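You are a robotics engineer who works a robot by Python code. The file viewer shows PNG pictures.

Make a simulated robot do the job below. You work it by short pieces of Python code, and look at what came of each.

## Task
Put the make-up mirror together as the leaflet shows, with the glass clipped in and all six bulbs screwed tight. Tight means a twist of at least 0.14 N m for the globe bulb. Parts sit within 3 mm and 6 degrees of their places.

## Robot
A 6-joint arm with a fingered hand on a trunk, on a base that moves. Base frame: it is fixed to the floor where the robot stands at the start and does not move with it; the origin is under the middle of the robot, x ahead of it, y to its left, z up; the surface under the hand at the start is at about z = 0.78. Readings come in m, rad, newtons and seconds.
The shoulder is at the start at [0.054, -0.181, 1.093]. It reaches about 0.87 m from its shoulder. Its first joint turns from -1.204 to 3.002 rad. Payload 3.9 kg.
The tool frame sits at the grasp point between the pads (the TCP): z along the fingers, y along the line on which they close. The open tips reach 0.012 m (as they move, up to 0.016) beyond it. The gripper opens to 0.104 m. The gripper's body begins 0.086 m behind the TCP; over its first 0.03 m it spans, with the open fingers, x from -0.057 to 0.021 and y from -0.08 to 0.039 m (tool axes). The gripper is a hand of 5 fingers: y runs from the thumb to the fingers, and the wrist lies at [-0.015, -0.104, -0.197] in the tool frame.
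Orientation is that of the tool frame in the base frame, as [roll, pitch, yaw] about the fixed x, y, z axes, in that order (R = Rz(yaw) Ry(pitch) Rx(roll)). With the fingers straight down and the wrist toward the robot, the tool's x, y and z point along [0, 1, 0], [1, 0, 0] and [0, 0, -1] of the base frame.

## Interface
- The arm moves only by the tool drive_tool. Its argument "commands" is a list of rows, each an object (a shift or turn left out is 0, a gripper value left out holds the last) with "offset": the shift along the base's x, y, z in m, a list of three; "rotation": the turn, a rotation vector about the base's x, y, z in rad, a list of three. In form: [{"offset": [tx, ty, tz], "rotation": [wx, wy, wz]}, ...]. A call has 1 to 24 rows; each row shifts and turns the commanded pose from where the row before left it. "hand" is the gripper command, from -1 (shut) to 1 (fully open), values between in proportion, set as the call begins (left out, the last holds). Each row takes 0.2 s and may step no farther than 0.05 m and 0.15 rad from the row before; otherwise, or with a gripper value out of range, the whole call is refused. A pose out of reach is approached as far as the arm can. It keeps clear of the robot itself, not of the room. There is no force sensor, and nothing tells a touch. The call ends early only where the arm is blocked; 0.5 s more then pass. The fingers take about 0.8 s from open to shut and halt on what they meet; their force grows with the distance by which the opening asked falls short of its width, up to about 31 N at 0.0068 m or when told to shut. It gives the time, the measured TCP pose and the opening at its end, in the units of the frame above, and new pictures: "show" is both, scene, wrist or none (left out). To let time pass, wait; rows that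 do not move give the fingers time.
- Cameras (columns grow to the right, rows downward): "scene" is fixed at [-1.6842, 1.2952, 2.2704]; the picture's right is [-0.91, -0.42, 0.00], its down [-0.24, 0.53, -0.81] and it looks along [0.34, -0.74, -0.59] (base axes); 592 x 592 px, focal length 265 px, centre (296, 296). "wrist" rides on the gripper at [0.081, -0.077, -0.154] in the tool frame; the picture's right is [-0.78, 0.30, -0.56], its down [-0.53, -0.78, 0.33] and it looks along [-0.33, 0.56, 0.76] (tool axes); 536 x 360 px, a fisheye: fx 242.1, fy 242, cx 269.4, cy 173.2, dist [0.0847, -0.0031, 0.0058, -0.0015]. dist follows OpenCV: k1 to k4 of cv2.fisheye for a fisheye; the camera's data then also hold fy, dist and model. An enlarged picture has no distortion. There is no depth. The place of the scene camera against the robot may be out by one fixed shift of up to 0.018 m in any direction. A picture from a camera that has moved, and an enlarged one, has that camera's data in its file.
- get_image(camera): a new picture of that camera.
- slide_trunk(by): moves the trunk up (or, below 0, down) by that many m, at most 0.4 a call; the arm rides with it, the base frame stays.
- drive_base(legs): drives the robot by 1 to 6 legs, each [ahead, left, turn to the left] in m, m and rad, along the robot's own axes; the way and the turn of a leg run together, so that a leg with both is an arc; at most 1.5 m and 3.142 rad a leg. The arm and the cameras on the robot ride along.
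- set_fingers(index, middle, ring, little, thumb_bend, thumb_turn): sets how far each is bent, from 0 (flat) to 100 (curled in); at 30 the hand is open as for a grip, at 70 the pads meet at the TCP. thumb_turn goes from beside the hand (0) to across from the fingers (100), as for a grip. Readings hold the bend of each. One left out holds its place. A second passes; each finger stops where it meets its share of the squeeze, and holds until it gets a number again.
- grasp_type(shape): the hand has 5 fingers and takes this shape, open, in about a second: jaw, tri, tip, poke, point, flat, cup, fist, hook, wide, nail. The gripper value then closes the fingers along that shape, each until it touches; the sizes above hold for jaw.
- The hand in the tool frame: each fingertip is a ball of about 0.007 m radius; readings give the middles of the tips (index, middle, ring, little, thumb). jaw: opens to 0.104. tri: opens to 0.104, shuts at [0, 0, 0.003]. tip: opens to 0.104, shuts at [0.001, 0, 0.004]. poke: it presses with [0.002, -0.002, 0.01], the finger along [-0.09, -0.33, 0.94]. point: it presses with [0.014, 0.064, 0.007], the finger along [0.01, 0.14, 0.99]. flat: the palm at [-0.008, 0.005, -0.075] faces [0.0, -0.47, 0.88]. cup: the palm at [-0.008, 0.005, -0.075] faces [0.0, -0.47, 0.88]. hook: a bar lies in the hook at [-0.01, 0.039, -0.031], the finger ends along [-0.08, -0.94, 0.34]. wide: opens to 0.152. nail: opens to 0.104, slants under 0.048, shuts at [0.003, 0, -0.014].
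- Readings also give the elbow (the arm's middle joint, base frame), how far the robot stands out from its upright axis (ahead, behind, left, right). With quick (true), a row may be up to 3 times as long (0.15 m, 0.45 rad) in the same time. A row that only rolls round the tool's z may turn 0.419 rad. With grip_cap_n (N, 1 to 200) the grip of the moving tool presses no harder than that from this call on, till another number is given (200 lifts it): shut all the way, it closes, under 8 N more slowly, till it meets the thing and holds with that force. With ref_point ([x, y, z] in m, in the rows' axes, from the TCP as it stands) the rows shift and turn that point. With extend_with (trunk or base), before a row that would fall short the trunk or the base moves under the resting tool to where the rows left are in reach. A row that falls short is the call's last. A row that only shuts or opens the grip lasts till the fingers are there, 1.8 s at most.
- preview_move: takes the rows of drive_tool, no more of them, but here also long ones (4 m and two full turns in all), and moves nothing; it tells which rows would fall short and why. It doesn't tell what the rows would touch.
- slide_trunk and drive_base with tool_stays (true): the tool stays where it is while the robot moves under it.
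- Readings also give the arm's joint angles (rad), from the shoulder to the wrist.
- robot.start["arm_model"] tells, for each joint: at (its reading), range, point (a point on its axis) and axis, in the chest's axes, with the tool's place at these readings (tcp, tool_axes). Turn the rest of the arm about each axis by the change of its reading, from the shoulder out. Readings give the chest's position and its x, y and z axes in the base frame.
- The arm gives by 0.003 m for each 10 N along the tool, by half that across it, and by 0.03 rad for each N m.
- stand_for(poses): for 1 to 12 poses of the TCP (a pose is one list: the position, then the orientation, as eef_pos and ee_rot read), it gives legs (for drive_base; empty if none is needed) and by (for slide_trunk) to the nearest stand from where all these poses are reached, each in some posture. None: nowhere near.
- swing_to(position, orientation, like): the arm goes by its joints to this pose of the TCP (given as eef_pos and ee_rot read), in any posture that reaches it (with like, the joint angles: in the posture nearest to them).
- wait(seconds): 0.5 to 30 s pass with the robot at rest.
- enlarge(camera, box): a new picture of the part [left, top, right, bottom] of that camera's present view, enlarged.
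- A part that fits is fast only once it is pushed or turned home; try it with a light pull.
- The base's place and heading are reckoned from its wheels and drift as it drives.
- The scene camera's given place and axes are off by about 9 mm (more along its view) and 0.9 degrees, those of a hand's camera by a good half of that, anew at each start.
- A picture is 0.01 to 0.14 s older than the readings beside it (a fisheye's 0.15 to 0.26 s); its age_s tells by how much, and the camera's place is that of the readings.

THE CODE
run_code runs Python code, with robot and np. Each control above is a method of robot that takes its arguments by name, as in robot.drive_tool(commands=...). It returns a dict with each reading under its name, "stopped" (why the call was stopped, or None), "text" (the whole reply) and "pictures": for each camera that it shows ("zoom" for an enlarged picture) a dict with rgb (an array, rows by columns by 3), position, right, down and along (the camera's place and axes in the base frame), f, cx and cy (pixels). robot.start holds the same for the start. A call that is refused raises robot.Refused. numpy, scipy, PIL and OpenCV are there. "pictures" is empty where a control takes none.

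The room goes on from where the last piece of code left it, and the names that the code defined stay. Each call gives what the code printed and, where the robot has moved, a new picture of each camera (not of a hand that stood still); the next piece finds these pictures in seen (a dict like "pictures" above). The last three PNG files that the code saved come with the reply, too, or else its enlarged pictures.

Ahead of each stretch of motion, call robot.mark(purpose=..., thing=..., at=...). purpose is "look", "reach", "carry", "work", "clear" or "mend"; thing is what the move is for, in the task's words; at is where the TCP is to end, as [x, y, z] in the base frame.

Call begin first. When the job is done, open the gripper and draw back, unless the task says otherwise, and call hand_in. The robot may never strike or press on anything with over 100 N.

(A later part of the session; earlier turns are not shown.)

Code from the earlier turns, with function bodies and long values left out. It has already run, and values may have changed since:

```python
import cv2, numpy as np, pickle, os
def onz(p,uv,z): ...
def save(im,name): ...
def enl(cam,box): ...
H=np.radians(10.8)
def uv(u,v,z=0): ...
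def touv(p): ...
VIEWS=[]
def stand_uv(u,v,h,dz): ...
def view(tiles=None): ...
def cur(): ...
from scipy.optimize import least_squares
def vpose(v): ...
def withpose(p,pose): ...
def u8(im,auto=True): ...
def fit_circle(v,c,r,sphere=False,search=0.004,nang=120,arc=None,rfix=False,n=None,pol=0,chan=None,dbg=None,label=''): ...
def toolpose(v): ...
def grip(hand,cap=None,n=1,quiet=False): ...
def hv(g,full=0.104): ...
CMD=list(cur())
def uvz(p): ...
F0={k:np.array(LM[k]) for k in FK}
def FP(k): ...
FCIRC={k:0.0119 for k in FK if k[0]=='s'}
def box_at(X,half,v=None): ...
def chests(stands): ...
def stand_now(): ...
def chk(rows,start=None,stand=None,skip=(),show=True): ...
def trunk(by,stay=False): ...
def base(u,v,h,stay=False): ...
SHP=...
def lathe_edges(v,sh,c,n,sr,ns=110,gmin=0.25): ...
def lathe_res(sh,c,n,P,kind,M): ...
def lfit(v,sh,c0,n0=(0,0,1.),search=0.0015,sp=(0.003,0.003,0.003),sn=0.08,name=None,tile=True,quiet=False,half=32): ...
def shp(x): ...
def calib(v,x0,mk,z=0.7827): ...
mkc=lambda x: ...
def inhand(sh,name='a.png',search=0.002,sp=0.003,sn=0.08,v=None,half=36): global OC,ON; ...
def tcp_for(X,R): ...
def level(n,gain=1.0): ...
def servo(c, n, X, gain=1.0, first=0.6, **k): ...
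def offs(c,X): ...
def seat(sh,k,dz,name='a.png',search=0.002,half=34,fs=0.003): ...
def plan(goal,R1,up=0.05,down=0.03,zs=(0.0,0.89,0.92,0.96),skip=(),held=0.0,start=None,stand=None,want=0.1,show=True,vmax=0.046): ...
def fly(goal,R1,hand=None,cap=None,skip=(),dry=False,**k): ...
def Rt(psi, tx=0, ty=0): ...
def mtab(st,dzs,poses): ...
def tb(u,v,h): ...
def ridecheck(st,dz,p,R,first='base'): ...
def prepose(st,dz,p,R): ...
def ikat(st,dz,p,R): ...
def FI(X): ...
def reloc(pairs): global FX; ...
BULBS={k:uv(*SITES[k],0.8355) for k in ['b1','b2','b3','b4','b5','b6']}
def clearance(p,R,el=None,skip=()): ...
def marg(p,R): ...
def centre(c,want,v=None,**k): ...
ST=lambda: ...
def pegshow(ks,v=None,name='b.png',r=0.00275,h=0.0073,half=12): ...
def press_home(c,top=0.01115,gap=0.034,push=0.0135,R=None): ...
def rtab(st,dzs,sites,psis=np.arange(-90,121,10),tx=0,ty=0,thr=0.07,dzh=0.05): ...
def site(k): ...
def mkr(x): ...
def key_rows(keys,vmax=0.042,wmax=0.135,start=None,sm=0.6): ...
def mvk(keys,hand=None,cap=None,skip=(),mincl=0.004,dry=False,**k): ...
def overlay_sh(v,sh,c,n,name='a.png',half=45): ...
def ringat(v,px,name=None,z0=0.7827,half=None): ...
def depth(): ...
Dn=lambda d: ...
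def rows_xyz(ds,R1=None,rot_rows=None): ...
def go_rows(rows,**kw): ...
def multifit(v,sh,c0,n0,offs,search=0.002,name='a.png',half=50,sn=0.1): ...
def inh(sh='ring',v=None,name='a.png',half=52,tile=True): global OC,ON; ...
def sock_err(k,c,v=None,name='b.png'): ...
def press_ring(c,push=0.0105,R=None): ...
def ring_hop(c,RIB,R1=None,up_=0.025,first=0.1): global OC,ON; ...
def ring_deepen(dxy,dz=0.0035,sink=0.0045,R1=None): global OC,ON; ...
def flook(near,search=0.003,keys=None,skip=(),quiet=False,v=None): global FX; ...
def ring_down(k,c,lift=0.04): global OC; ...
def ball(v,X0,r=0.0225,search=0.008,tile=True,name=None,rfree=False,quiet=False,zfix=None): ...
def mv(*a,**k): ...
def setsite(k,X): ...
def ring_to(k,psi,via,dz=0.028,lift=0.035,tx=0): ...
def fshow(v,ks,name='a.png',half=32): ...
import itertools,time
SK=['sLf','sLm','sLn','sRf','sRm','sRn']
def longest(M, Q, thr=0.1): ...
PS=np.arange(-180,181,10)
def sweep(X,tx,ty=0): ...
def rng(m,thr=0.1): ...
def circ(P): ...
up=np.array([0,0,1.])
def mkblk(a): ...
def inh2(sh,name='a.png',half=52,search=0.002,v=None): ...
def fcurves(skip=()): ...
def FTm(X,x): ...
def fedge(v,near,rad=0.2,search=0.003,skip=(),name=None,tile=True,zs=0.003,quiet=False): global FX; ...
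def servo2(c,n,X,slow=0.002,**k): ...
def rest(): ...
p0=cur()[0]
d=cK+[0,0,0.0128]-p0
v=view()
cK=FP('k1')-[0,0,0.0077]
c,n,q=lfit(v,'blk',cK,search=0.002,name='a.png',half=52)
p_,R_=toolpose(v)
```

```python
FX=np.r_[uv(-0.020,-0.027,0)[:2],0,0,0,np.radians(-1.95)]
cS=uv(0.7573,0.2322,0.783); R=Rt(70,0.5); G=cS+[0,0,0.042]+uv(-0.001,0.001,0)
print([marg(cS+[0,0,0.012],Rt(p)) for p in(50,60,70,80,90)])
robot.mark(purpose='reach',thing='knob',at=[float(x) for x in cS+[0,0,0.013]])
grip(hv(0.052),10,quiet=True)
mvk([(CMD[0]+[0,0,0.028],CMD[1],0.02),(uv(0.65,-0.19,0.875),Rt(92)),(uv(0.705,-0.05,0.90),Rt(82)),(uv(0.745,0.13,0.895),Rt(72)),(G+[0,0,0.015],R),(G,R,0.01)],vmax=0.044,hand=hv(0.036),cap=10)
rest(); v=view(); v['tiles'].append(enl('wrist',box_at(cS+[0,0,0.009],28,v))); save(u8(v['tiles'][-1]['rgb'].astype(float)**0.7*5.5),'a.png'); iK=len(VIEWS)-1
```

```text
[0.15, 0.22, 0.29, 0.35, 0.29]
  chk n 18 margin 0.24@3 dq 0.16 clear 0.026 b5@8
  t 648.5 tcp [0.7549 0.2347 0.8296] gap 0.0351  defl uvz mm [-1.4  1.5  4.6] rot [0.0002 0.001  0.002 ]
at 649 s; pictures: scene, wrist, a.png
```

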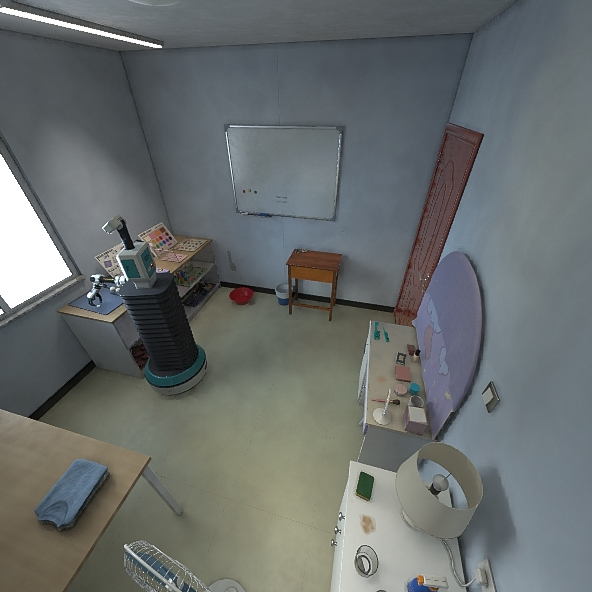

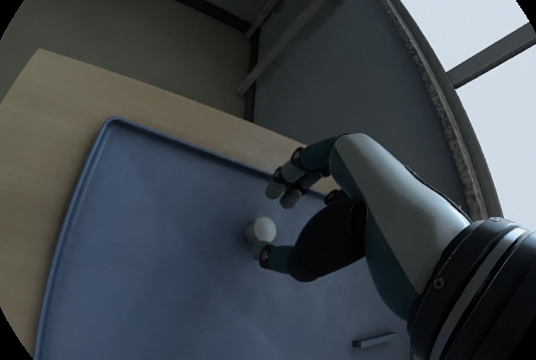

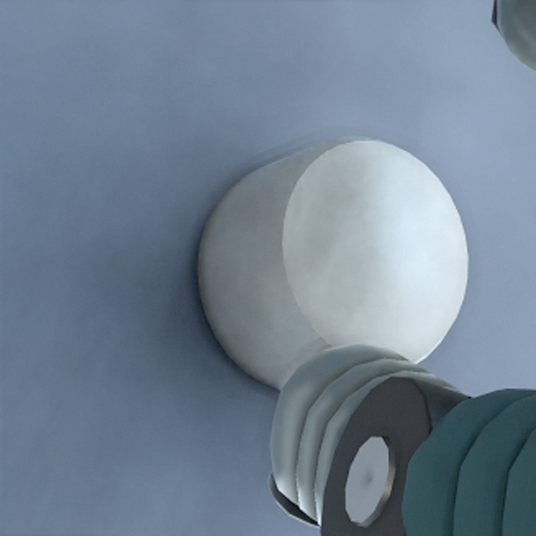

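```python
def mkkn(a): return dict(prof=[(a[0],0),(a[0],a[1]),(a[2],a[3])],top=(a[2],a[3]),col=(1,0.3,-1.3),thr=-900,full=True)
f=fit_circle(v,cS+[0,0,0.0175],0.0115,search=0.004); print(uvz(f['c']),f['r'],f['q'])
a=np.array([0.01205,0.015,f['r'],0.0175]); c_=f['c']-[0,0,0.0175]
for it,sr in enumerate((0.001,0.0005,0.0004,0.0003)):
    e=lathe_edges(v,mkkn(a),c_,up,sr)
    fn=lambda x:lathe_res(mkkn(x[:4]),np.r_[x[4:6],0.783],up,vpose(v)[0],e[0],e[1])/0.00006
    s=least_squares(fn,np.r_[a,c_[:2]],loss='cauchy',f_scale=2.,x_scale=0.001); a=s.x[:4]; c_=np.r_[s.x[4:6],0.783]; print((a*1000).round(2),uvz(c_),np.mean(np.abs(s.fun)<2),len(e[0]))
SHP['knob']=mkkn(a); cS,n,q=lfit(v,'knob',c_,search=0.0008,sn=0.01,name='a.png',half=28,tile=False)
```

```text
[0.7553 0.2289 0.8005] 0.011427926464673742 0.5166666666666667
[11.45 18.41 11.37 17.99] [0.7549 0.2288 0.783 ] 0.3302752293577982 109
[11.48 18.15 11.41 17.93] [0.755  0.2288 0.783 ] 0.3939393939393939 99
[11.4  18.29 11.43 18.15] [0.7549 0.2288 0.783 ] 0.4339622641509434 106
[11.37 18.26 11.44 18.15] [0.7549 0.2289 0.783 ] 0.5208333333333334 96
  fit bottom [0.7549 0.2289 0.7828] tilt uv deg [ 0.3 -0.2] q 0.39
at 649 s; pictures: a.png
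```

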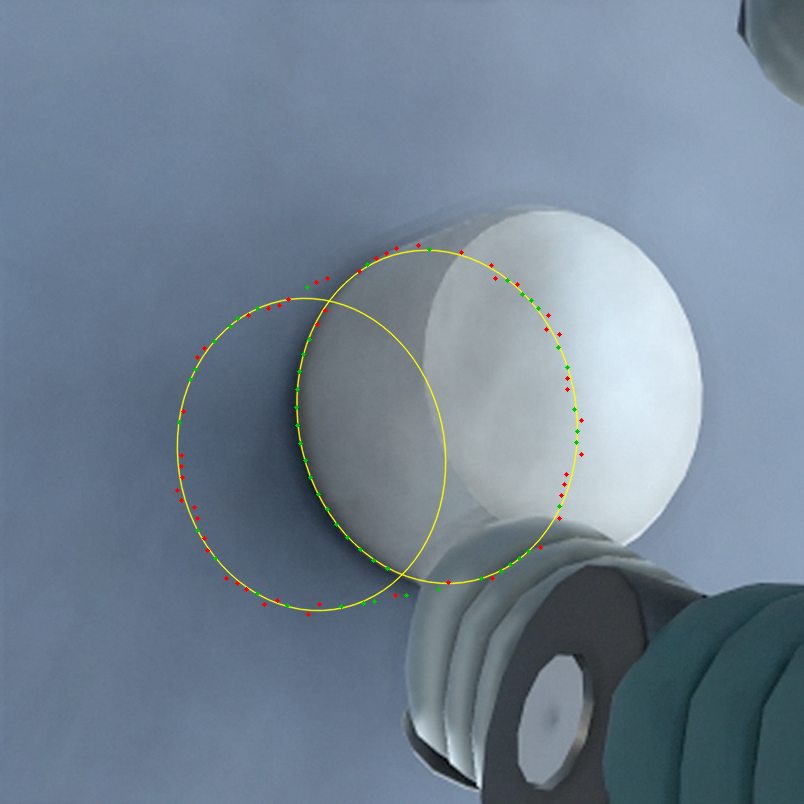

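```python
z=withpose(v['tiles'][0],vpose(v)); X=onz(z,np.array([375.,252.]),0.8005)
f=fit_circle(v,X,0.0113,search=0.0015); print(uvz(f['c']),f['r'],f['q'])
a=np.array([0.01205,0.015,f['r'],0.0175]); c_=f['c']-[0,0,0.0175]
for it,sr in enumerate((0.001,0.0005,0.0004,0.0003)):
    e=lathe_edges(v,mkkn(a),c_,up,sr)
    fn=lambda x:lathe_res(mkkn(x[:4]),np.r_[x[4:6],0.783],up,vpose(v)[0],e[0],e[1])/0.00006
    s=least_squares(fn,np.r_[a,c_[:2]],loss='cauchy',f_scale=2.,x_scale=0.001); a=s.x[:4]; c_=np.r_[s.x[4:6],0.783]; print((a*1000).round(2),uvz(c_),np.mean(np.abs(s.fun)<2),len(e[0]))
SHP['knob']=mkkn(a); cS,n,q=lfit(v,'knob',c_,search=0.0008,sn=0.01,name='a.png',half=28,tile=False)
```

```text
[0.7657 0.2328 0.8005] 0.012028702427543827 0.85
[12.89 14.9  12.04 17.21] [0.7659 0.2329 0.783 ] 0.8 125
[13.01 14.55 12.06 17.  ] [0.766  0.2329 0.783 ] 0.8699186991869918 123
[13.02 14.52 12.08 16.96] [0.7661 0.2329 0.783 ] 0.88 125
[12.99 14.71 12.05 17.04] [0.766  0.2329 0.783 ] 0.9180327868852459 122
  fit bottom [0.766  0.2329 0.783 ] tilt uv deg [-0.1  0.1] q 0.82
at 649 s; pictures: a.png
```

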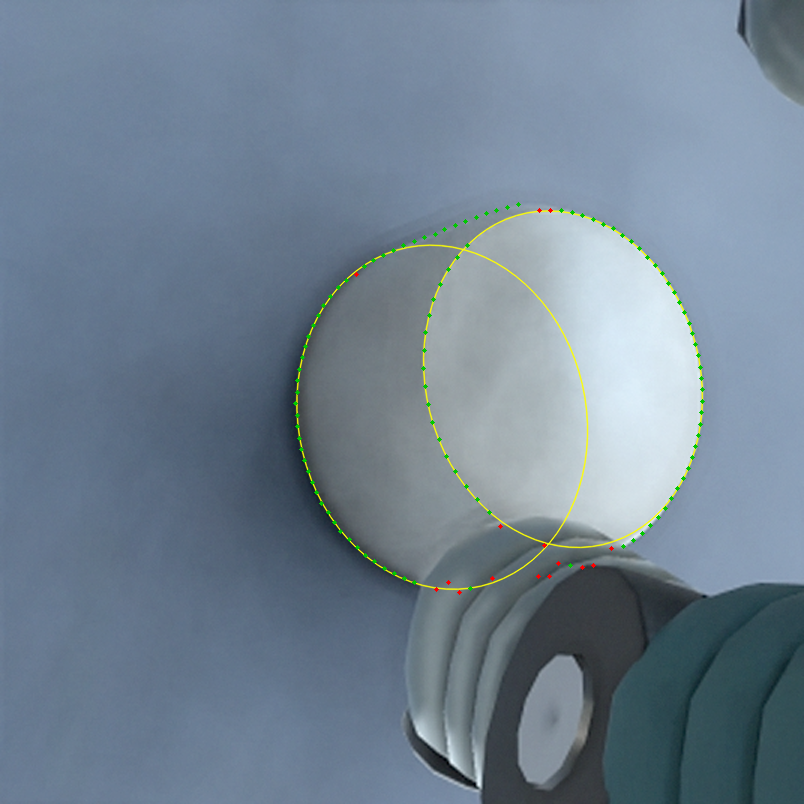

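```python
p_,R_=toolpose(v); d=cS-p_-R_@np.array([0,0.0005,0.0128])
mv([CMD[0]+d*[1,1,0.35],CMD[0]+d*[1,1,0.92],CMD[0]+d],vmax=0.009,blend=0.004)
OC=np.array([0,0.0005,0.013]); ON=np.array([0,0,-1.]); c,n,q=inh('knob',half=34,name='b.png')
if q>0.4 and abs(OC[0])<0.0025 and abs(OC[1])<0.003 and OC[2]<0.0152:
    grip(hv(0.020),10,n=2,quiet=True); c,n,q=inh('knob',half=34)
```

```text
chk n 6 margin 0.28@0 dq 0.05 clear 0.097 b2@6
  t 650.6 tcp [0.7649 0.2321 0.7972] gap 0.0354  defl uvz mm [-0.1  1.7  5.3] rot [ 0.0002  0.001  -0.    ]
  fit bottom [0.7662 0.2333 0.7833] tilt uv deg [-0.1  0.1] q 0.96
  in tool [ 0.5  0.2 13.4] [ 0.     0.009 -1.   ] pads at [ 9.7 10.6  9.7] gap 0.0354
  fit bottom [0.7643 0.2328 0.7833] tilt uv deg [0.1 1.1] q 0.86
  in tool [ 0.8  1.  13. ] [ 0.004  0.026 -1.   ] pads at [9.  9.6 9.6] gap 0.0197
at 653 s; pictures: scene, wrist, b.png, a.png
```

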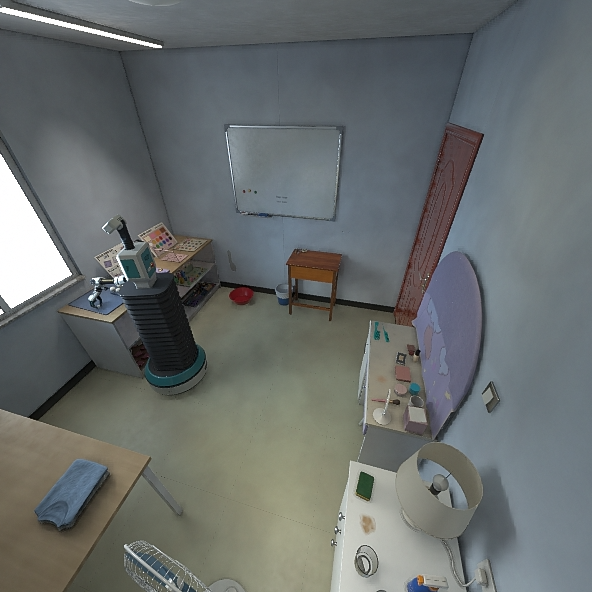

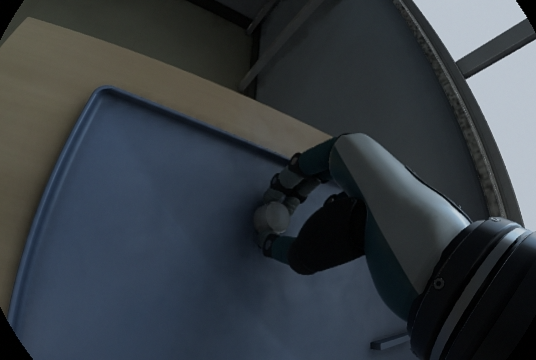

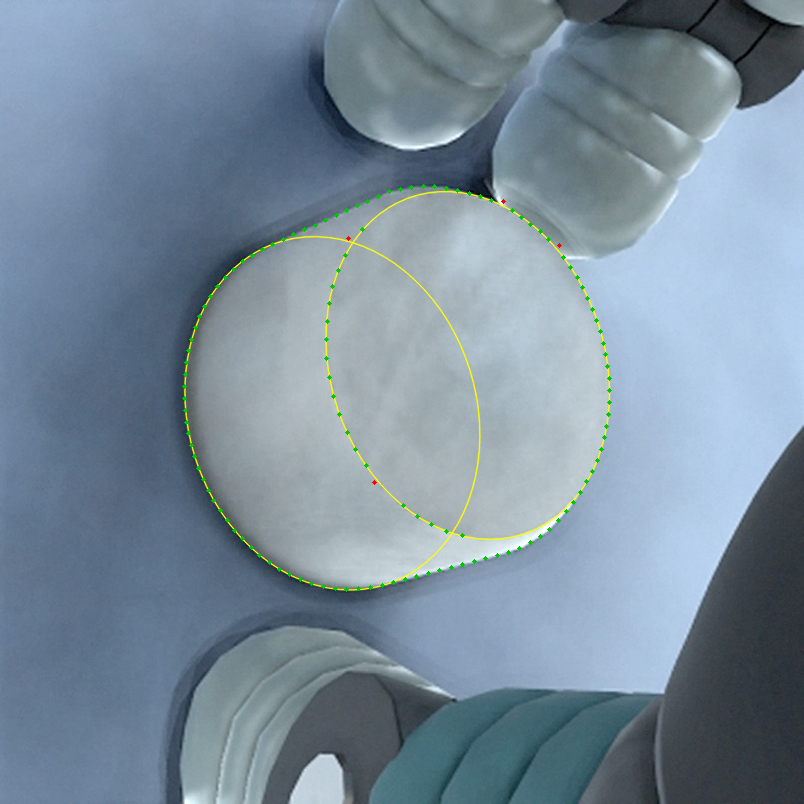

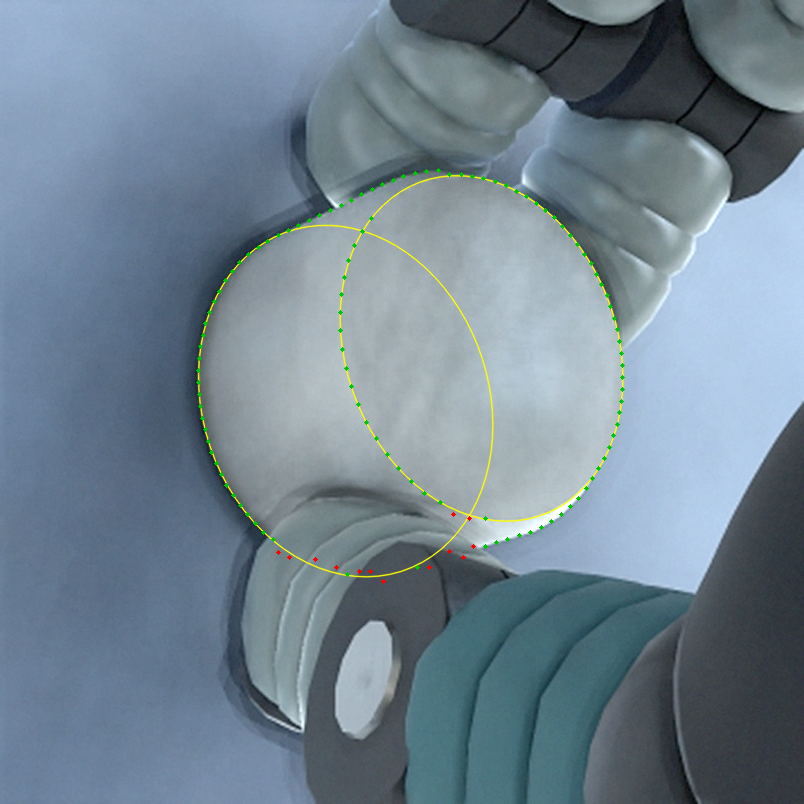

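```python
t0=time.time()
us=np.arange(0.13,0.211,0.02); vs_=np.arange(-0.16,0.021,0.02); hs=np.arange(17,42,3.)
GS=np.array([s for s in itertools.product(us,vs_,hs,[0.245])]); CH=chests(np.array([stand_uv(*s) for s in GS])); RES={}
for k in SK: RES[k]=longest(*sweep(F0[k]*[1,1,0]+[0,0,0.85],0))
for k in BULBS: RES[k]=np.minimum(sweep(BULBS[k],0)[0],sweep(BULBS[k]+[0,0,0.06],0)[0])
RES['k2']=np.minimum(sweep(F0['k2']*[1,1,0]+[0,0,0.815],0)[0],sweep(F0['k2']*[1,1,0]+[0,0,0.855],0)[0])
L=(np.array([RES[k][0] for k in SK])-1)*10.; cost=(900/np.maximum(L,30)).sum(0)
mb=np.array([np.where(((PS>=20)&(PS<=150))[:,None],RES[k],-1).max(0) for k in BULBS]); mk=RES['k2'][(PS>=-90)&(PS<=0)].max(0)
cost=cost+60*np.maximum(0,0.2-np.maximum(mb,-0.1)).sum(0)+40*np.maximum(0,0.2-np.maximum(mk,-0.1))
from scipy.ndimage import uniform_filter
C=cost.reshape(len(us),len(vs_),len(hs)); Cs=uniform_filter(C,3,mode='nearest').ravel()
for j in np.argsort(Cs)[:6]:
    print(GS[j].round(3),'cost %.1f %.1f'%(cost[j],Cs[j]),[(int(PS[RES[k][1][j]]),int(PS[RES[k][1][j]]-(RES[k][0][j]-1)*10)) for k in SK]); print('     ',{k:rng(RES[k][:,j]) for k in list(BULBS)+['k2']},mb[:,j].round(2))
print(time.time()-t0)
```

```text
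[ 0.21   0.02  26.     0.245] cost 41.8 40.3 [(90, -100), (130, -90), (140, -80), (30, -90), (-10, -150), (-60, -120)]
      {'b1': '20..110', 'b2': '50..120', 'b3': '80..110', 'b4': '-90..-60,-20..110', 'b5': '30..120', 'b6': '40..120', 'k2': '-180..-180,-100..-50,140..180'} [0.47 0.39 0.24 0.61 0.55 0.47]
[ 0.19   0.02  26.     0.245] cost 40.8 40.5 [(80, -90), (130, -100), (140, -80), (30, -80), (0, -140), (-50, -120)]
      {'b1': '10..100', 'b2': '50..130', 'b3': '70..120', 'b4': '-80..100', 'b5': '20..120', 'b6': '40..120', 'k2': '-100..-50,120..170'} [0.46 0.42 0.29 0.58 0.57 0.48]
[ 0.21   0.02  29.     0.245] cost 37.1 40.6 [(90, -110), (130, -90), (150, -80), (40, -100), (-20, -150), (180, 100)]
      {'b1': '10..110', 'b2': '50..120', 'b3': '70..120', 'b4': '-90..120', 'b5': '20..120', 'b6': '30..120', 'k2': '-180..-170,-110..-70,160..180'} [0.53 0.45 0.31 0.66 0.62 0.52]
[ 0.19  -0.    26.     0.245] cost 41.2 40.7 [(80, -90), (130, -100), (130, -50), (30, -80), (10, -140), (-40, -110)]
      {'b1': '20..90', 'b2': '50..130', 'b3': '80..120', 'b4': '-70..-50,-20..100', 'b5': '30..120', 'b6': '50..120', 'k2': '-90..-40,120..170'} [0.44 0.39 0.23 0.56 0.53 0.44]
[ 0.17  -0.04  29.     0.245] cost 39.1 40.8 [(80, -80), (140, -100), (140, -30), (40, -80), (80, -140), (-30, -100)]
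      {'b1': '10..80', 'b2': '50..120', 'b3': '80..120', 'b4': '-60..90', 'b5': '30..130', 'b6': '60..120', 'k2': '-90..-30,120..170'} [0.4  0.41 0.25 0.52 0.55 0.43]
[ 0.19  -0.    29.     0.245] cost 40.8 40.8 [(80, -90), (130, -90), (140, -80), (30, -90), (-10, -140), (-50, -120)]
      {'b1': '10..100', 'b2': '50..130', 'b3': '70..120', 'b4': '-80..110', 'b5': '20..120', 'b6': '40..120', 'k2': '-180..-180,-100..-50,140..180'} [0.48 0.45 0.3  0.59 0.58 0.51]
12.962249755859375
at 653 s; pictures: none, as the robot has not moved
```

```python
S2=tb(0.17,-0.055,27.); print(S2)
X=FP('k2')*[1,1,0]
for ps in(-80,-60,-40,-20,110,120,130,140,150): print(ps,[ikat(S2,0.245,X+[0,0,z],Rt(ps))[:12] for z in(0.816,0.85,0.875)])
for ps in(-55,135):
    p,Rp=prepose(S2,0.235,X+[0,0,0.87],Rt(ps)); print(uvz(p),marg(p,Rp))
```

```text
(0.1582872739777388, -0.06304616529287263, 25.05)
-80 ['ok 1 m 0.34 ', 'ok 1 m 0.24 ', 'ok 1 m 0.16 ']
-60 ['ok 1 m 0.57 ', 'ok 1 m 0.48 ', 'ok 1 m 0.41 ']
-40 ['ok 1 m 0.53 ', 'ok 1 m 0.46 ', 'ok 1 m 0.39 ']
-20 ['ok 1 m 0.40 ', 'ok 1 m 0.28 ', 'ok 1 m 0.08 ']
110 ['ok 1 m 0.39 ', 'ok 1 m 0.21 ', 'ok 1 m 0.01 ']
120 ['ok 1 m 0.45 ', 'ok 1 m 0.30 ', 'ok 1 m 0.14 ']
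130 ['ok 1 m 0.46 ', 'ok 1 m 0.37 ', 'ok 1 m 0.25 ']
140 ['ok 1 m 0.32 ', 'ok 1 m 0.37 ', 'ok 1 m 0.33 ']
150 ['ok 1 m 0.20 ', 'ok 1 m 0.23 ', 'ok 1 m 0.27 ']
  trunk-way margins [0.4, 0.4, 0.4, 0.4, 0.4, 0.4] clear (np.float64(0.24326412461694072), 'b6')
[ 0.5443 -0.1422  0.87  ] 0.4
  trunk-way margins [0.27, 0.27, 0.27, 0.27, 0.27, 0.27] clear (np.float64(0.2729220616765742), 'b6')
[ 0.5443 -0.1422  0.87  ] 0.27
at 653 s; pictures: none, as the robot has not moved
```

```python
robot.mark(purpose='carry',thing='knob',at=[float(x) for x in FP('k2')])
trunk(0.248-stand_now()[3]); c,n,q=inh('knob',half=34)
p,Rp=prepose(S2,stand_now()[3],X+[0,0,0.865],Rt(134)); print(uvz(p))
for keys in([(uv(0.74,0.21,0.86),Rt(76)),(uv(0.67,0.09,0.895),Rt(95)),(uv(0.60,-0.06,0.895),Rt(118)),(p,Rp)],
            [(uv(0.745,0.20,0.865),Rt(76)),(uv(0.69,0.07,0.895),Rt(98)),(uv(0.62,-0.08,0.893),Rt(122)),(p,Rp)]):
    rows=key_rows(keys,vmax=0.042); m,cl,dq=chk(rows)
ridecheck(S2,stand_now()[3],p,Rp)
```

```text
trunk 0.248 tcp [0.7635 0.231  0.8075] None
  fit bottom [0.7635 0.2305 0.7946] tilt uv deg [-0.8  0.9] q 0.87
  in tool [ 0.8  0.2 12.9] [ 0.018  0.019 -1.   ] pads at [10.   9.2  9.4] gap 0.0216
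  trunk-way margins [0.35, 0.35, 0.35, 0.35, 0.35, 0.35] clear (np.float64(0.27190460997347826), 'b6')
[ 0.5443 -0.1422  0.865 ]
  chk n 13 margin 0.31@0 dq 0.19 clear 0.026 b3@8
  chk n 13 margin 0.27@9 dq 0.18 clear 0.024 b3@7
  ride clear (np.float64(0.08342855990742), 'b6') margin [0.3481] [ True]
at 654 s; pictures: scene, wrist, a.png
```

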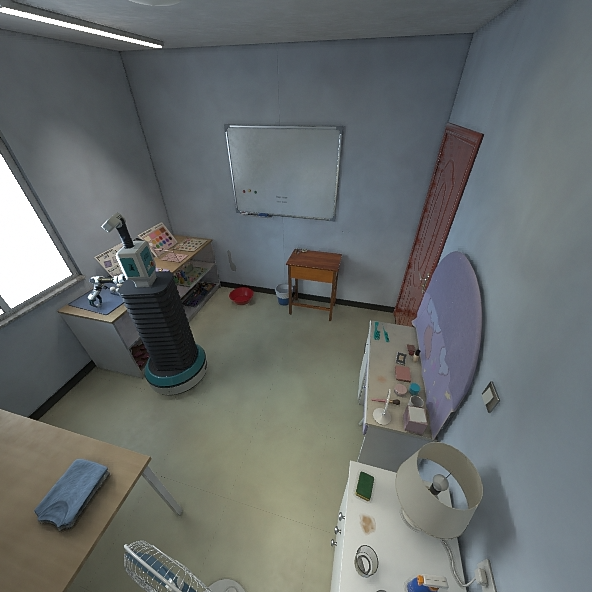

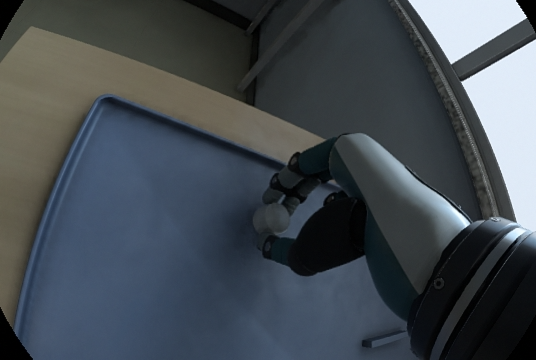

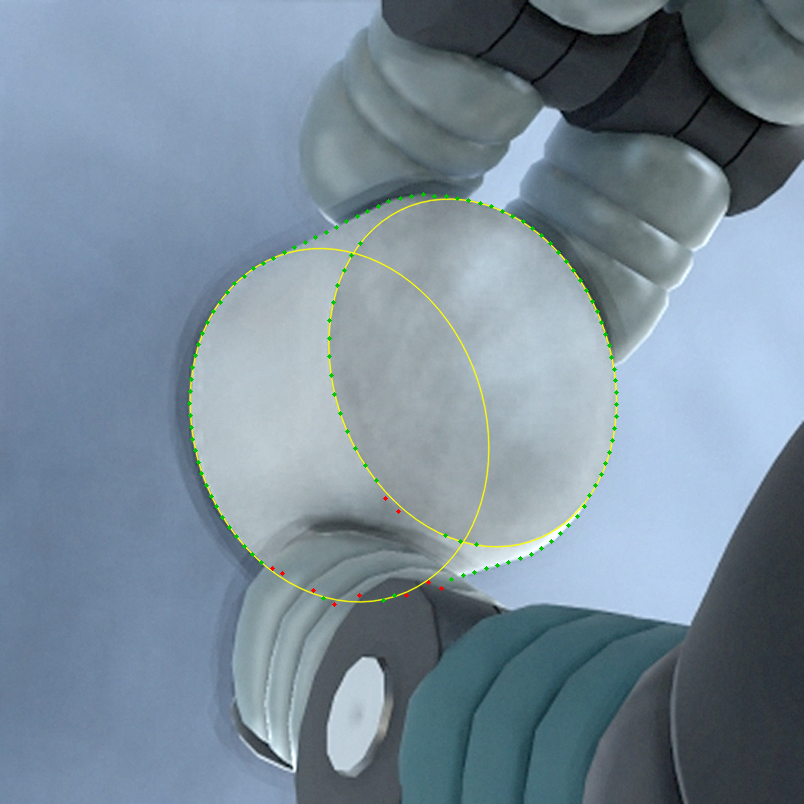

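```python
mvk([(uv(0.74,0.21,0.86),Rt(76)),(uv(0.67,0.09,0.895),Rt(95)),(uv(0.60,-0.06,0.895),Rt(118)),(p,Rp)],vmax=0.042)
c,n,q=inh('knob',half=34)
if q>0.5:
    base(*S2); rest(); v=view(); c,n,q=inh('knob',half=34,v=v); fshow(v,['k2','sLn','oNL'],name='b.png',half=45)
```

```text
chk n 13 margin 0.31@0 dq 0.19 clear 0.026 b3@8
  t 657.7 tcp [ 0.5448 -0.1432  0.8665] gap 0.0186  defl uvz mm [ 0.5 -1.   1.5] rot [ 0.0073 -0.002  -0.0031]
  fit bottom [ 0.5439 -0.1425  0.8509] tilt uv deg [-2.8 -2.6] q 0.86
  in tool [ 0.2  0.4 13.9] [ 0.062 -0.002 -0.998] pads at [10.6  9.  10.7] gap 0.0186
  t 660.6 base [ 0.156  -0.0598] 24.72 tcp [ 0.5491 -0.37    0.8656] None
  fit bottom [ 0.5476 -0.3709  0.8516] tilt uv deg [-2.5 -2.9] q 0.90
  in tool [ 0.3  0.4 13.8] [ 0.062 -0.003 -0.998] pads at [10.5  9.  10.7] gap 0.0186
at 661 s; pictures: scene, wrist, a.png, b.png
```

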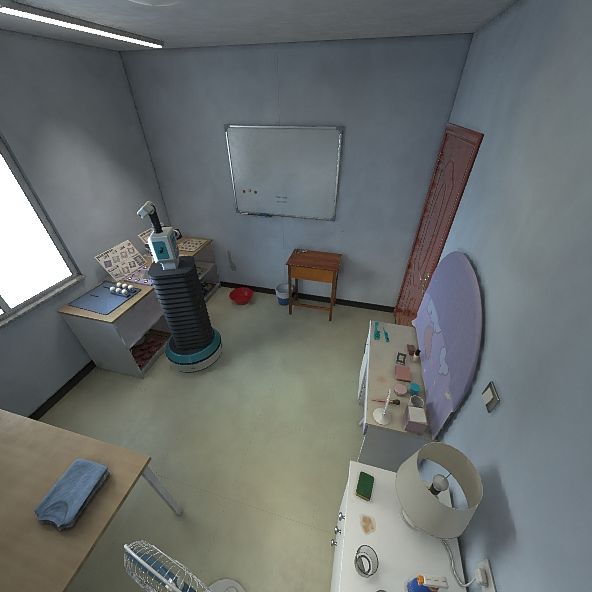

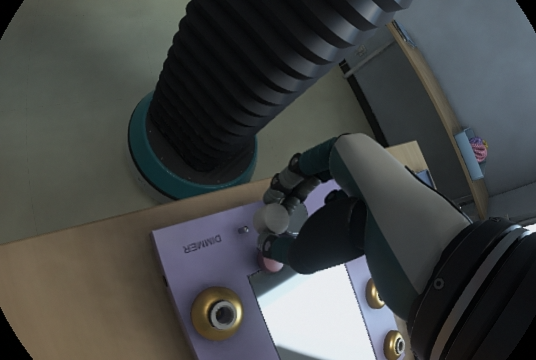

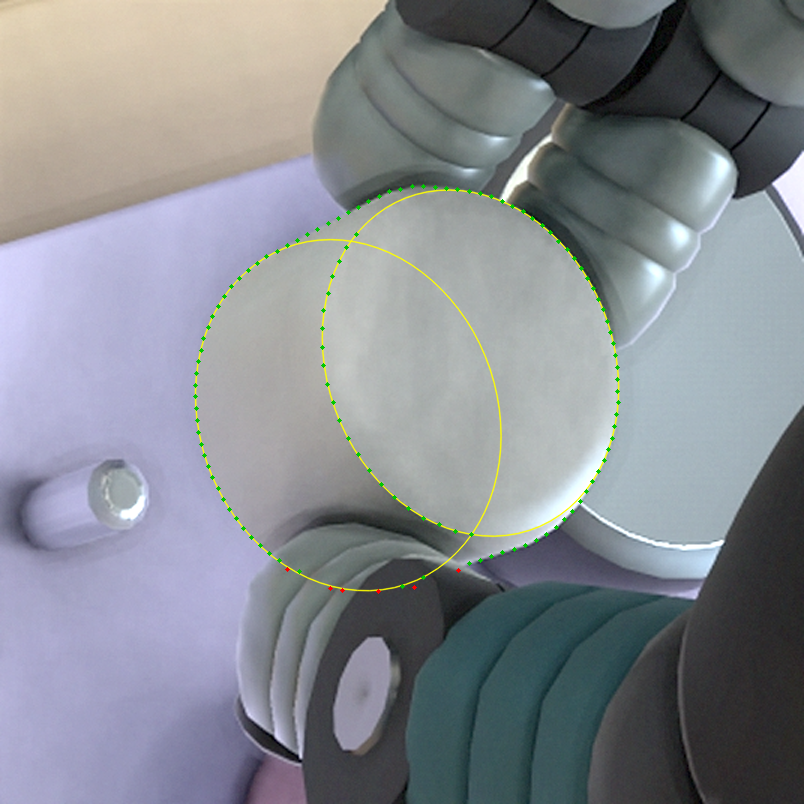

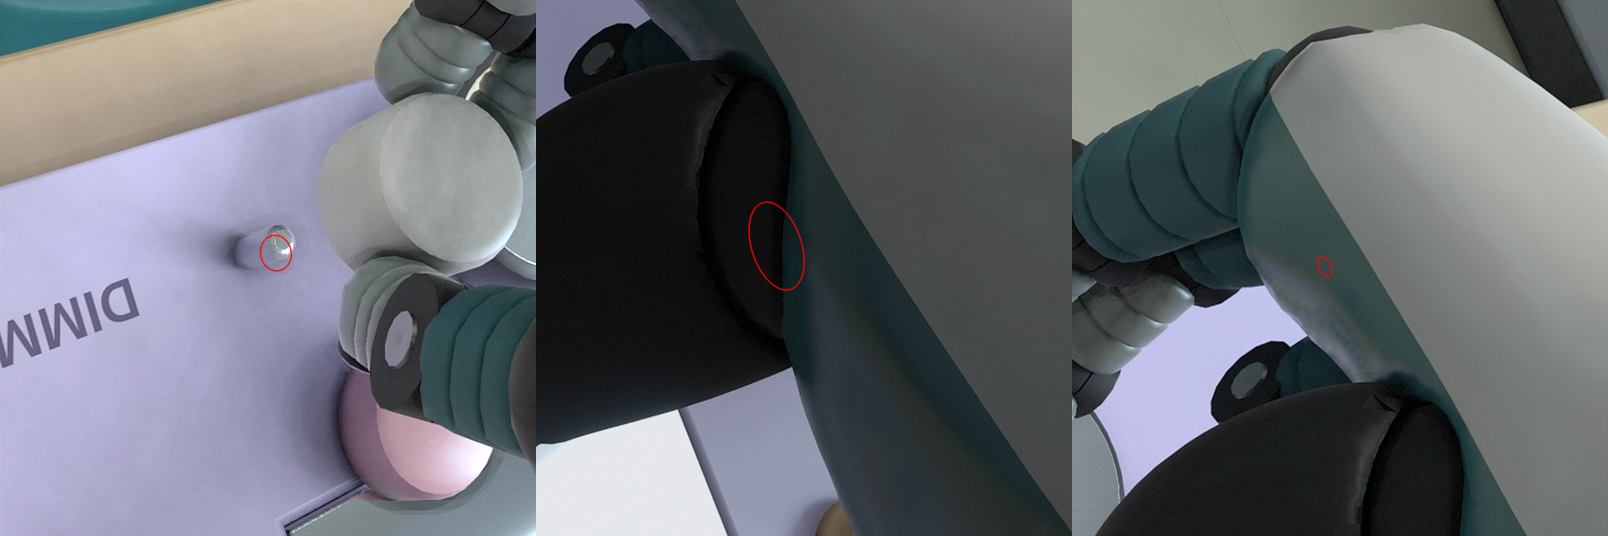

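```python
def fre(v,k,**kw):
    global FX
    f=fit_circle(v,FP(k),FCIRC.get(k,0.0021),search=0.005,rfix=True); print(f and (uvz(f['c']-FP(k)).round(4),f['q']))
    if f and f['q']>0.5: FX=FX+np.r_[(f['c']-FP(k))[:2],0,0,0,0]
fre(v,'k2'); fre(v,'sRn')
for i in range(3): fedge(v,FP('k2'),rad=0.25,skip=('k1',),search=0.002,name='a.png',tile=(i==0))
f=fit_circle(v,FP('k2'),0.0021,search=0.001,rfix=True); print(uvz(f['c']-FP('k2')).round(5),f['q']); print((uvz(c-FP('k2'))*1000).round(1))
s_=stand_now(); print('true stand',touv(FI(np.r_[s_[:2],0.8])),np.degrees(s_[2]-H-FX[5]),s_[3])
```

```text
(array([-0.0012,  0.0007,  0.    ]), np.float64(0.49166666666666664))
(array([-0.0013,  0.002 ,  0.    ]), np.float64(0.5333333333333333))
frame {'sLm': '18/30', 'sRn': '36/48', 'k2': '11/16', 'pnr': '3/8', 'oNLoNR': '27/30', 'oNRoFR': '15/23'} shift [-21.3 -25.1   0.7] rot [-0.06 -0.19 -1.94] sd mm [0.03 0.05 0.12]
frame {'sLm': '14/28', 'sRn': '35/48', 'k2': '11/16', 'pnr': '1/8', 'oNLoNR': '29/30', 'oNRoFR': '13/23'} shift [-21.3 -25.1   0.4] rot [-0.14 -0.14 -1.93] sd mm [0.03 0.05 0.12]
frame {'sLm': '20/28', 'sRn': '35/48', 'k2': '10/16', 'pnr': '0/8', 'oNLoNR': '29/30', 'oNRoFR': '13/23'} shift [-21.3 -25.1   0.2] rot [-0.19 -0.07 -1.92] sd mm [0.03 0.05 0.13]
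[-0.  0.  0.] 0.5833333333333334
[-0.4 -0.1 35.5]
true stand [ 0.169  -0.0533] 26.641563673354938 0.247
at 661 s; pictures: a.png
```

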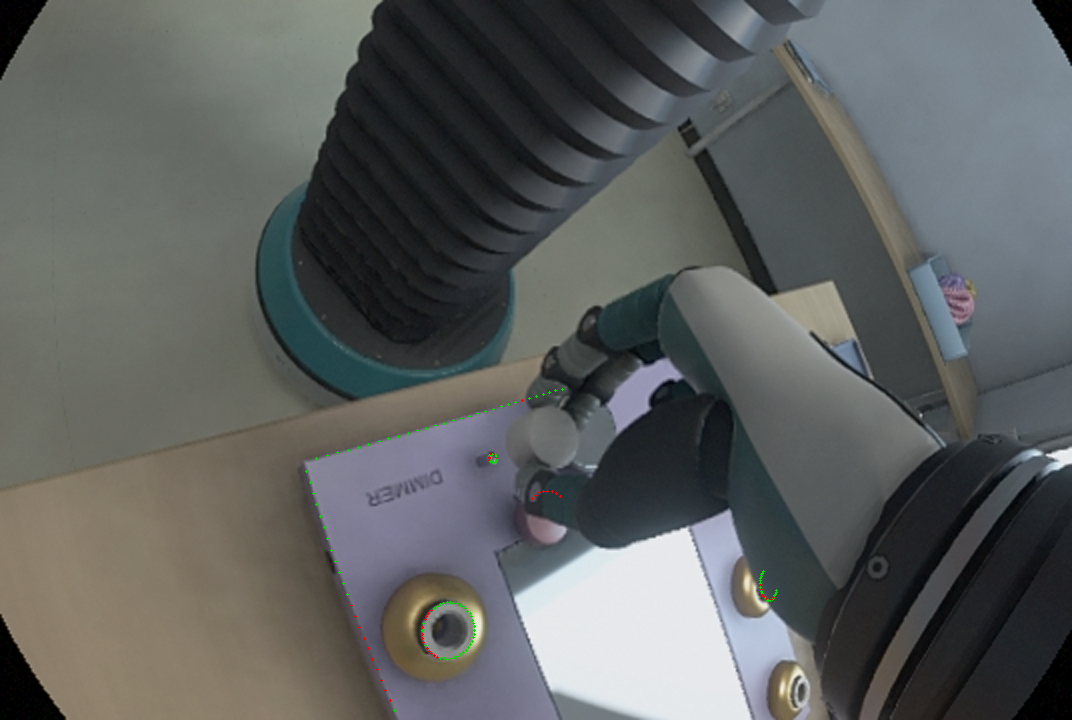

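```python
robot.mark(purpose='carry',thing='knob',at=[float(x) for x in FP('k2')+[0,0,0.003]])
servo2(c,n,FP('k2')+[0,0,0.0025]); rest()
v=view(); c,n,q=inh('knob',half=34,v=v); fedge(v,FP('k2'),rad=0.25,skip=('k1','k2'),search=0.002,name='b.png'); print((uvz(c-FP('k2'))*1000).round(2))
```

```text
chk n 5 margin 0.32@5 dq 0.08 clear 0.258 b6@5
  t 662.5 tcp [ 0.5497 -0.3708  0.834 ] gap 0.0186  defl uvz mm [-0.4 -1.6  1.4] rot [ 0.0028 -0.0039 -0.0008]
  fit bottom [ 0.5478 -0.3716  0.819 ] tilt uv deg [-0.1 -0. ] q 0.86
  in tool [ 0.3  0.4 13.8] [ 0.063 -0.004 -0.998] pads at [10.5  9.  10.7] gap 0.0186
frame {'sRn': '42/48', 'pnr': '5/7', 'oNLoNR': '18/23', 'oNRoFR': '20/21'} shift [-20.8 -27.2   0.4] rot [ 0.23  0.08 -2.23] sd mm [0.04 0.06 0.17]
[-0.45  0.47  2.69]
at 663 s; pictures: scene, wrist, a.png, b.png
```

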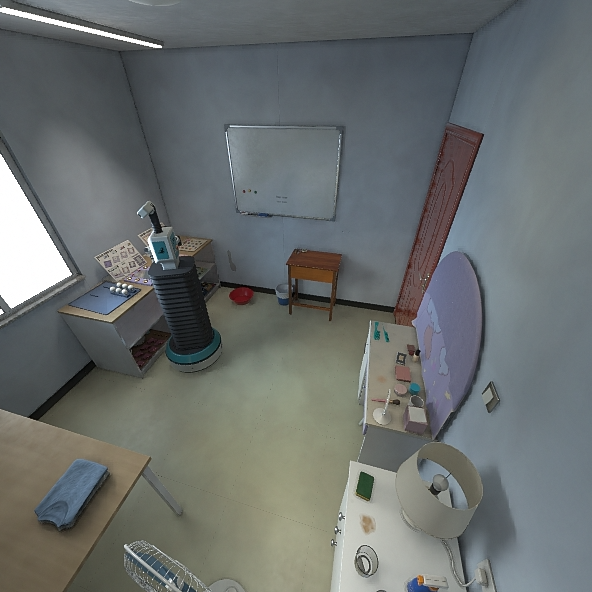

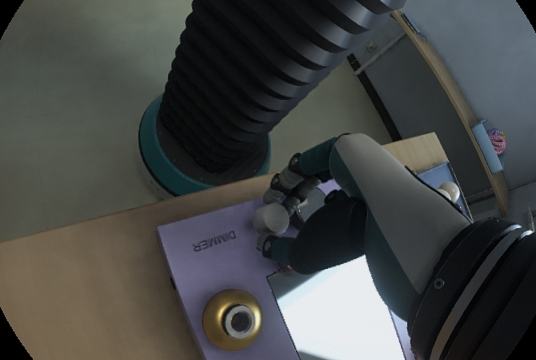

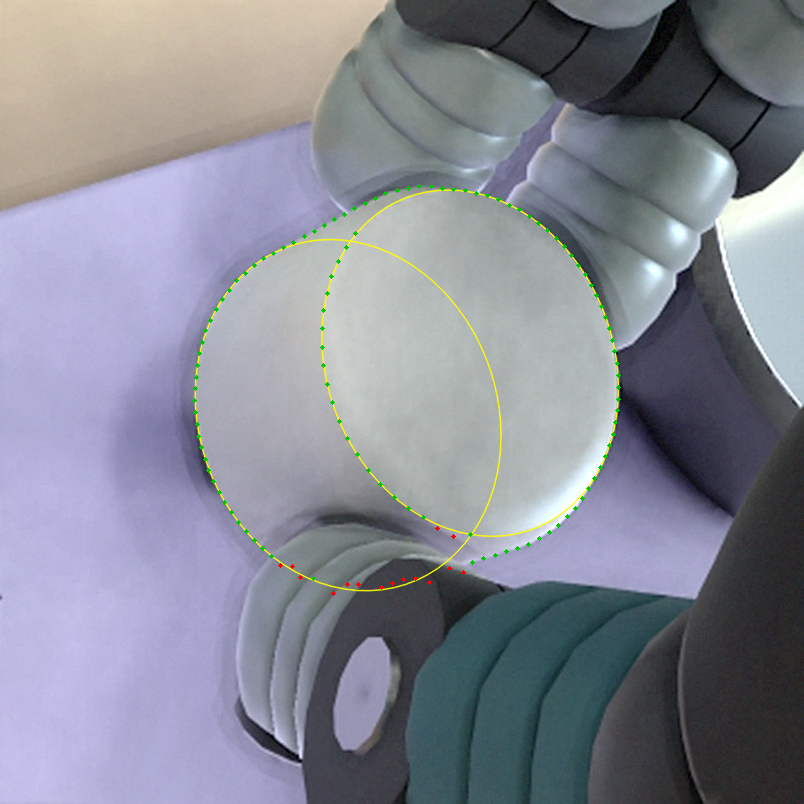

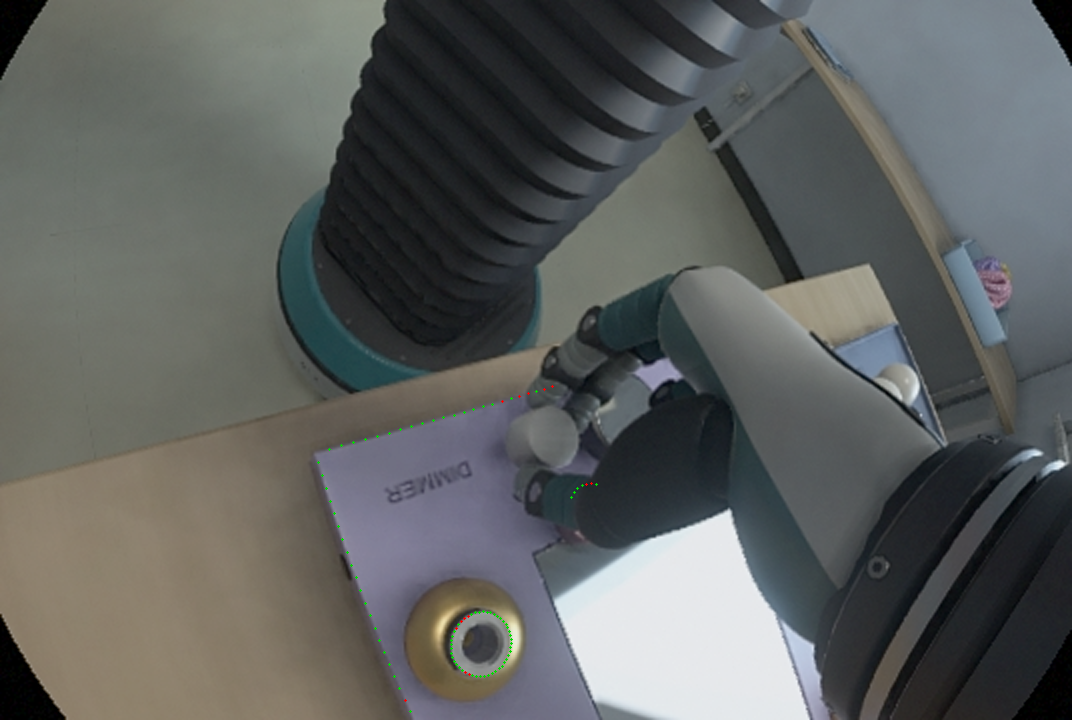

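```python
FX[3:]=[0,0,np.radians(-1.95)]
for i in range(2): fedge(v,FP('k2'),rad=0.25,skip=('k1','k2','pnr','pnl'),search=0.001,tile=False); e=c-FP('k2'); print((uvz(e)*1000).round(2))
robot.mark(purpose='work',thing='knob',at=[float(x) for x in FP('k2')])
go_rows(rows_xyz([-e*[1,1,0]+[0,0,-0.0015],[0,0,-0.0025],[0,0,-0.003],[0,0,0]]))
v=view(); c,n,q=inh('knob',half=34,v=v); fedge(v,FP('k2'),rad=0.25,skip=('k1','k2','pnr','pnl'),search=0.002); print((uvz(c-FP('k2'))*1000).round(2))
```

```text
frame {'sRn': '40/48', 'oNLoNR': '20/24', 'oNRoFR': '18/20'} shift [-20.8 -27.2   0.4] rot [ 0.23  0.08 -2.21] sd mm [0.05 0.06 0.18]
[-0.44  0.48  2.69]
frame {'sRn': '40/48', 'oNLoNR': '20/24', 'oNRoFR': '19/21'} shift [-20.8 -27.2   0.4] rot [ 0.23  0.08 -2.22] sd mm [0.05 0.06 0.18]
[-0.44  0.48  2.68]
  chk n 4 margin 0.31@3 dq 0.01 clear 0.255 b6@3
  t 663.9 tcp [ 0.5489 -0.3717  0.8258] gap 0.0186  defl uvz mm [-1.7 -2.   0.2] rot [ 0.0028 -0.0039 -0.0008]
  fit bottom [ 0.5462 -0.3719  0.8118] tilt uv deg [1.1 0.5] q 0.86
  in tool [ 0.5  0.5 13.3] [ 0.042 -0.01  -0.999] pads at [ 9.7  8.6 10.3] gap 0.0186
frame {'sRn': '39/48', 'oNLoNR': '20/22', 'oNRoFR': '18/20'} shift [-23.1 -26.2  -2.4] rot [ 0.2   0.14 -2.13] sd mm [0.05 0.06 0.18]
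[ 0.08 -0.52 -1.87]
at 664 s; pictures: scene, wrist, a.png
```

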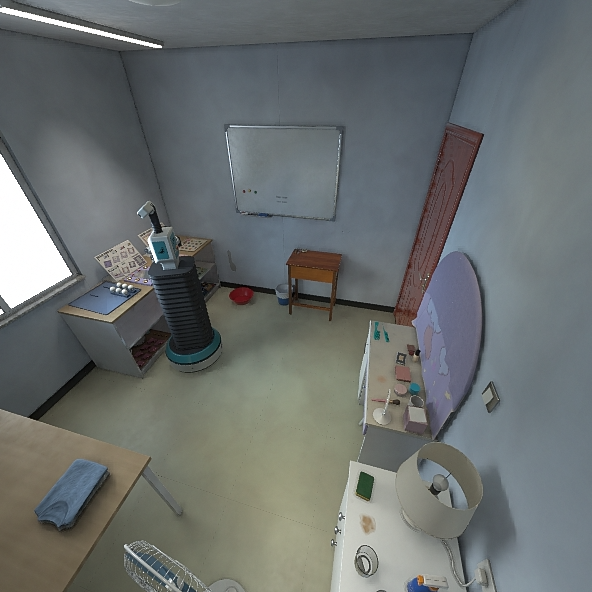

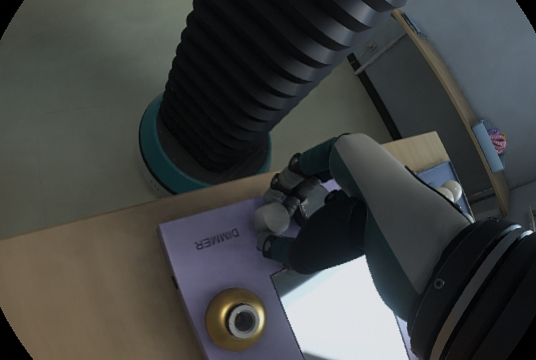

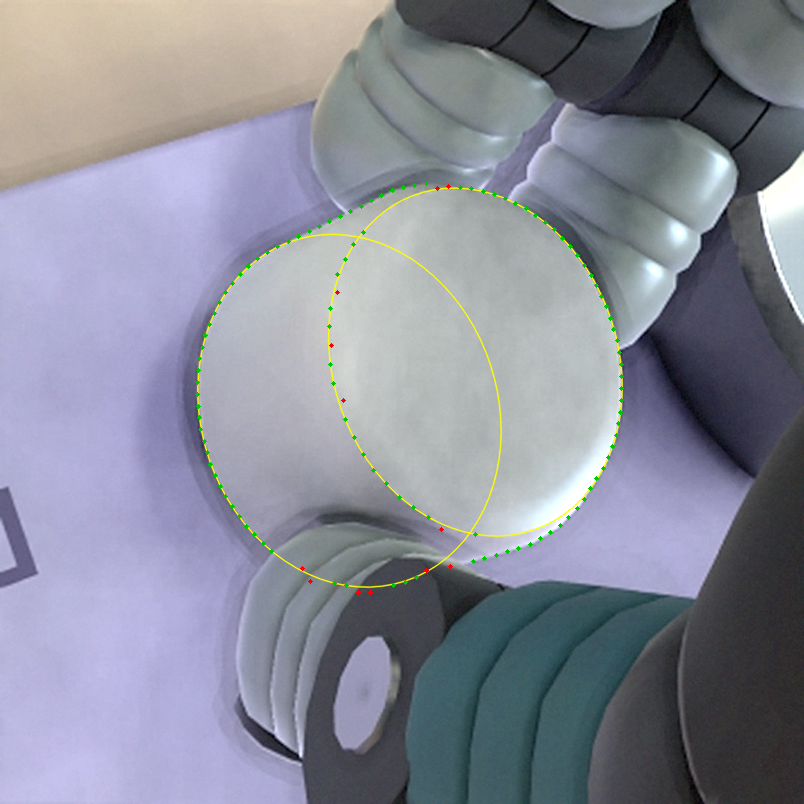

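```python
go_rows(rows_xyz([uv(-0.0003,0.0,-0.002),[0,0,-0.002],[0,0,0]]))
v=view(); c,n,q=inh('knob',half=34,v=v); fedge(v,FP('k2'),rad=0.25,skip=('k1','k2','pnr','pnl'),search=0.002); print((uvz(c-FP('k2'))*1000).round(2))
```

```text
chk n 3 margin 0.31@2 dq 0.01 clear 0.255 b6@2
  t 664.5 tcp [ 0.5495 -0.3713  0.8211] gap 0.0186  defl uvz mm [-0.8 -1.6 -0.5] rot [ 0.0028 -0.0039 -0.0008]
  fit bottom [ 0.5481 -0.371   0.8073] tilt uv deg [0.2 0.1] q 0.87
  in tool [ 0.4  0.5 13.8] [ 0.058 -0.005 -0.998] pads at [10.4  8.9 10.6] gap 0.0186
frame {'sRn': '36/48', 'oNLoNR': '19/22', 'oNRoFR': '16/20'} shift [-20.3 -25.6  -1.9] rot [ 0.08  0.18 -2.26] sd mm [0.05 0.06 0.18]
[-0.65 -0.59 -7.17]
at 665 s; pictures: scene, wrist, a.png
```

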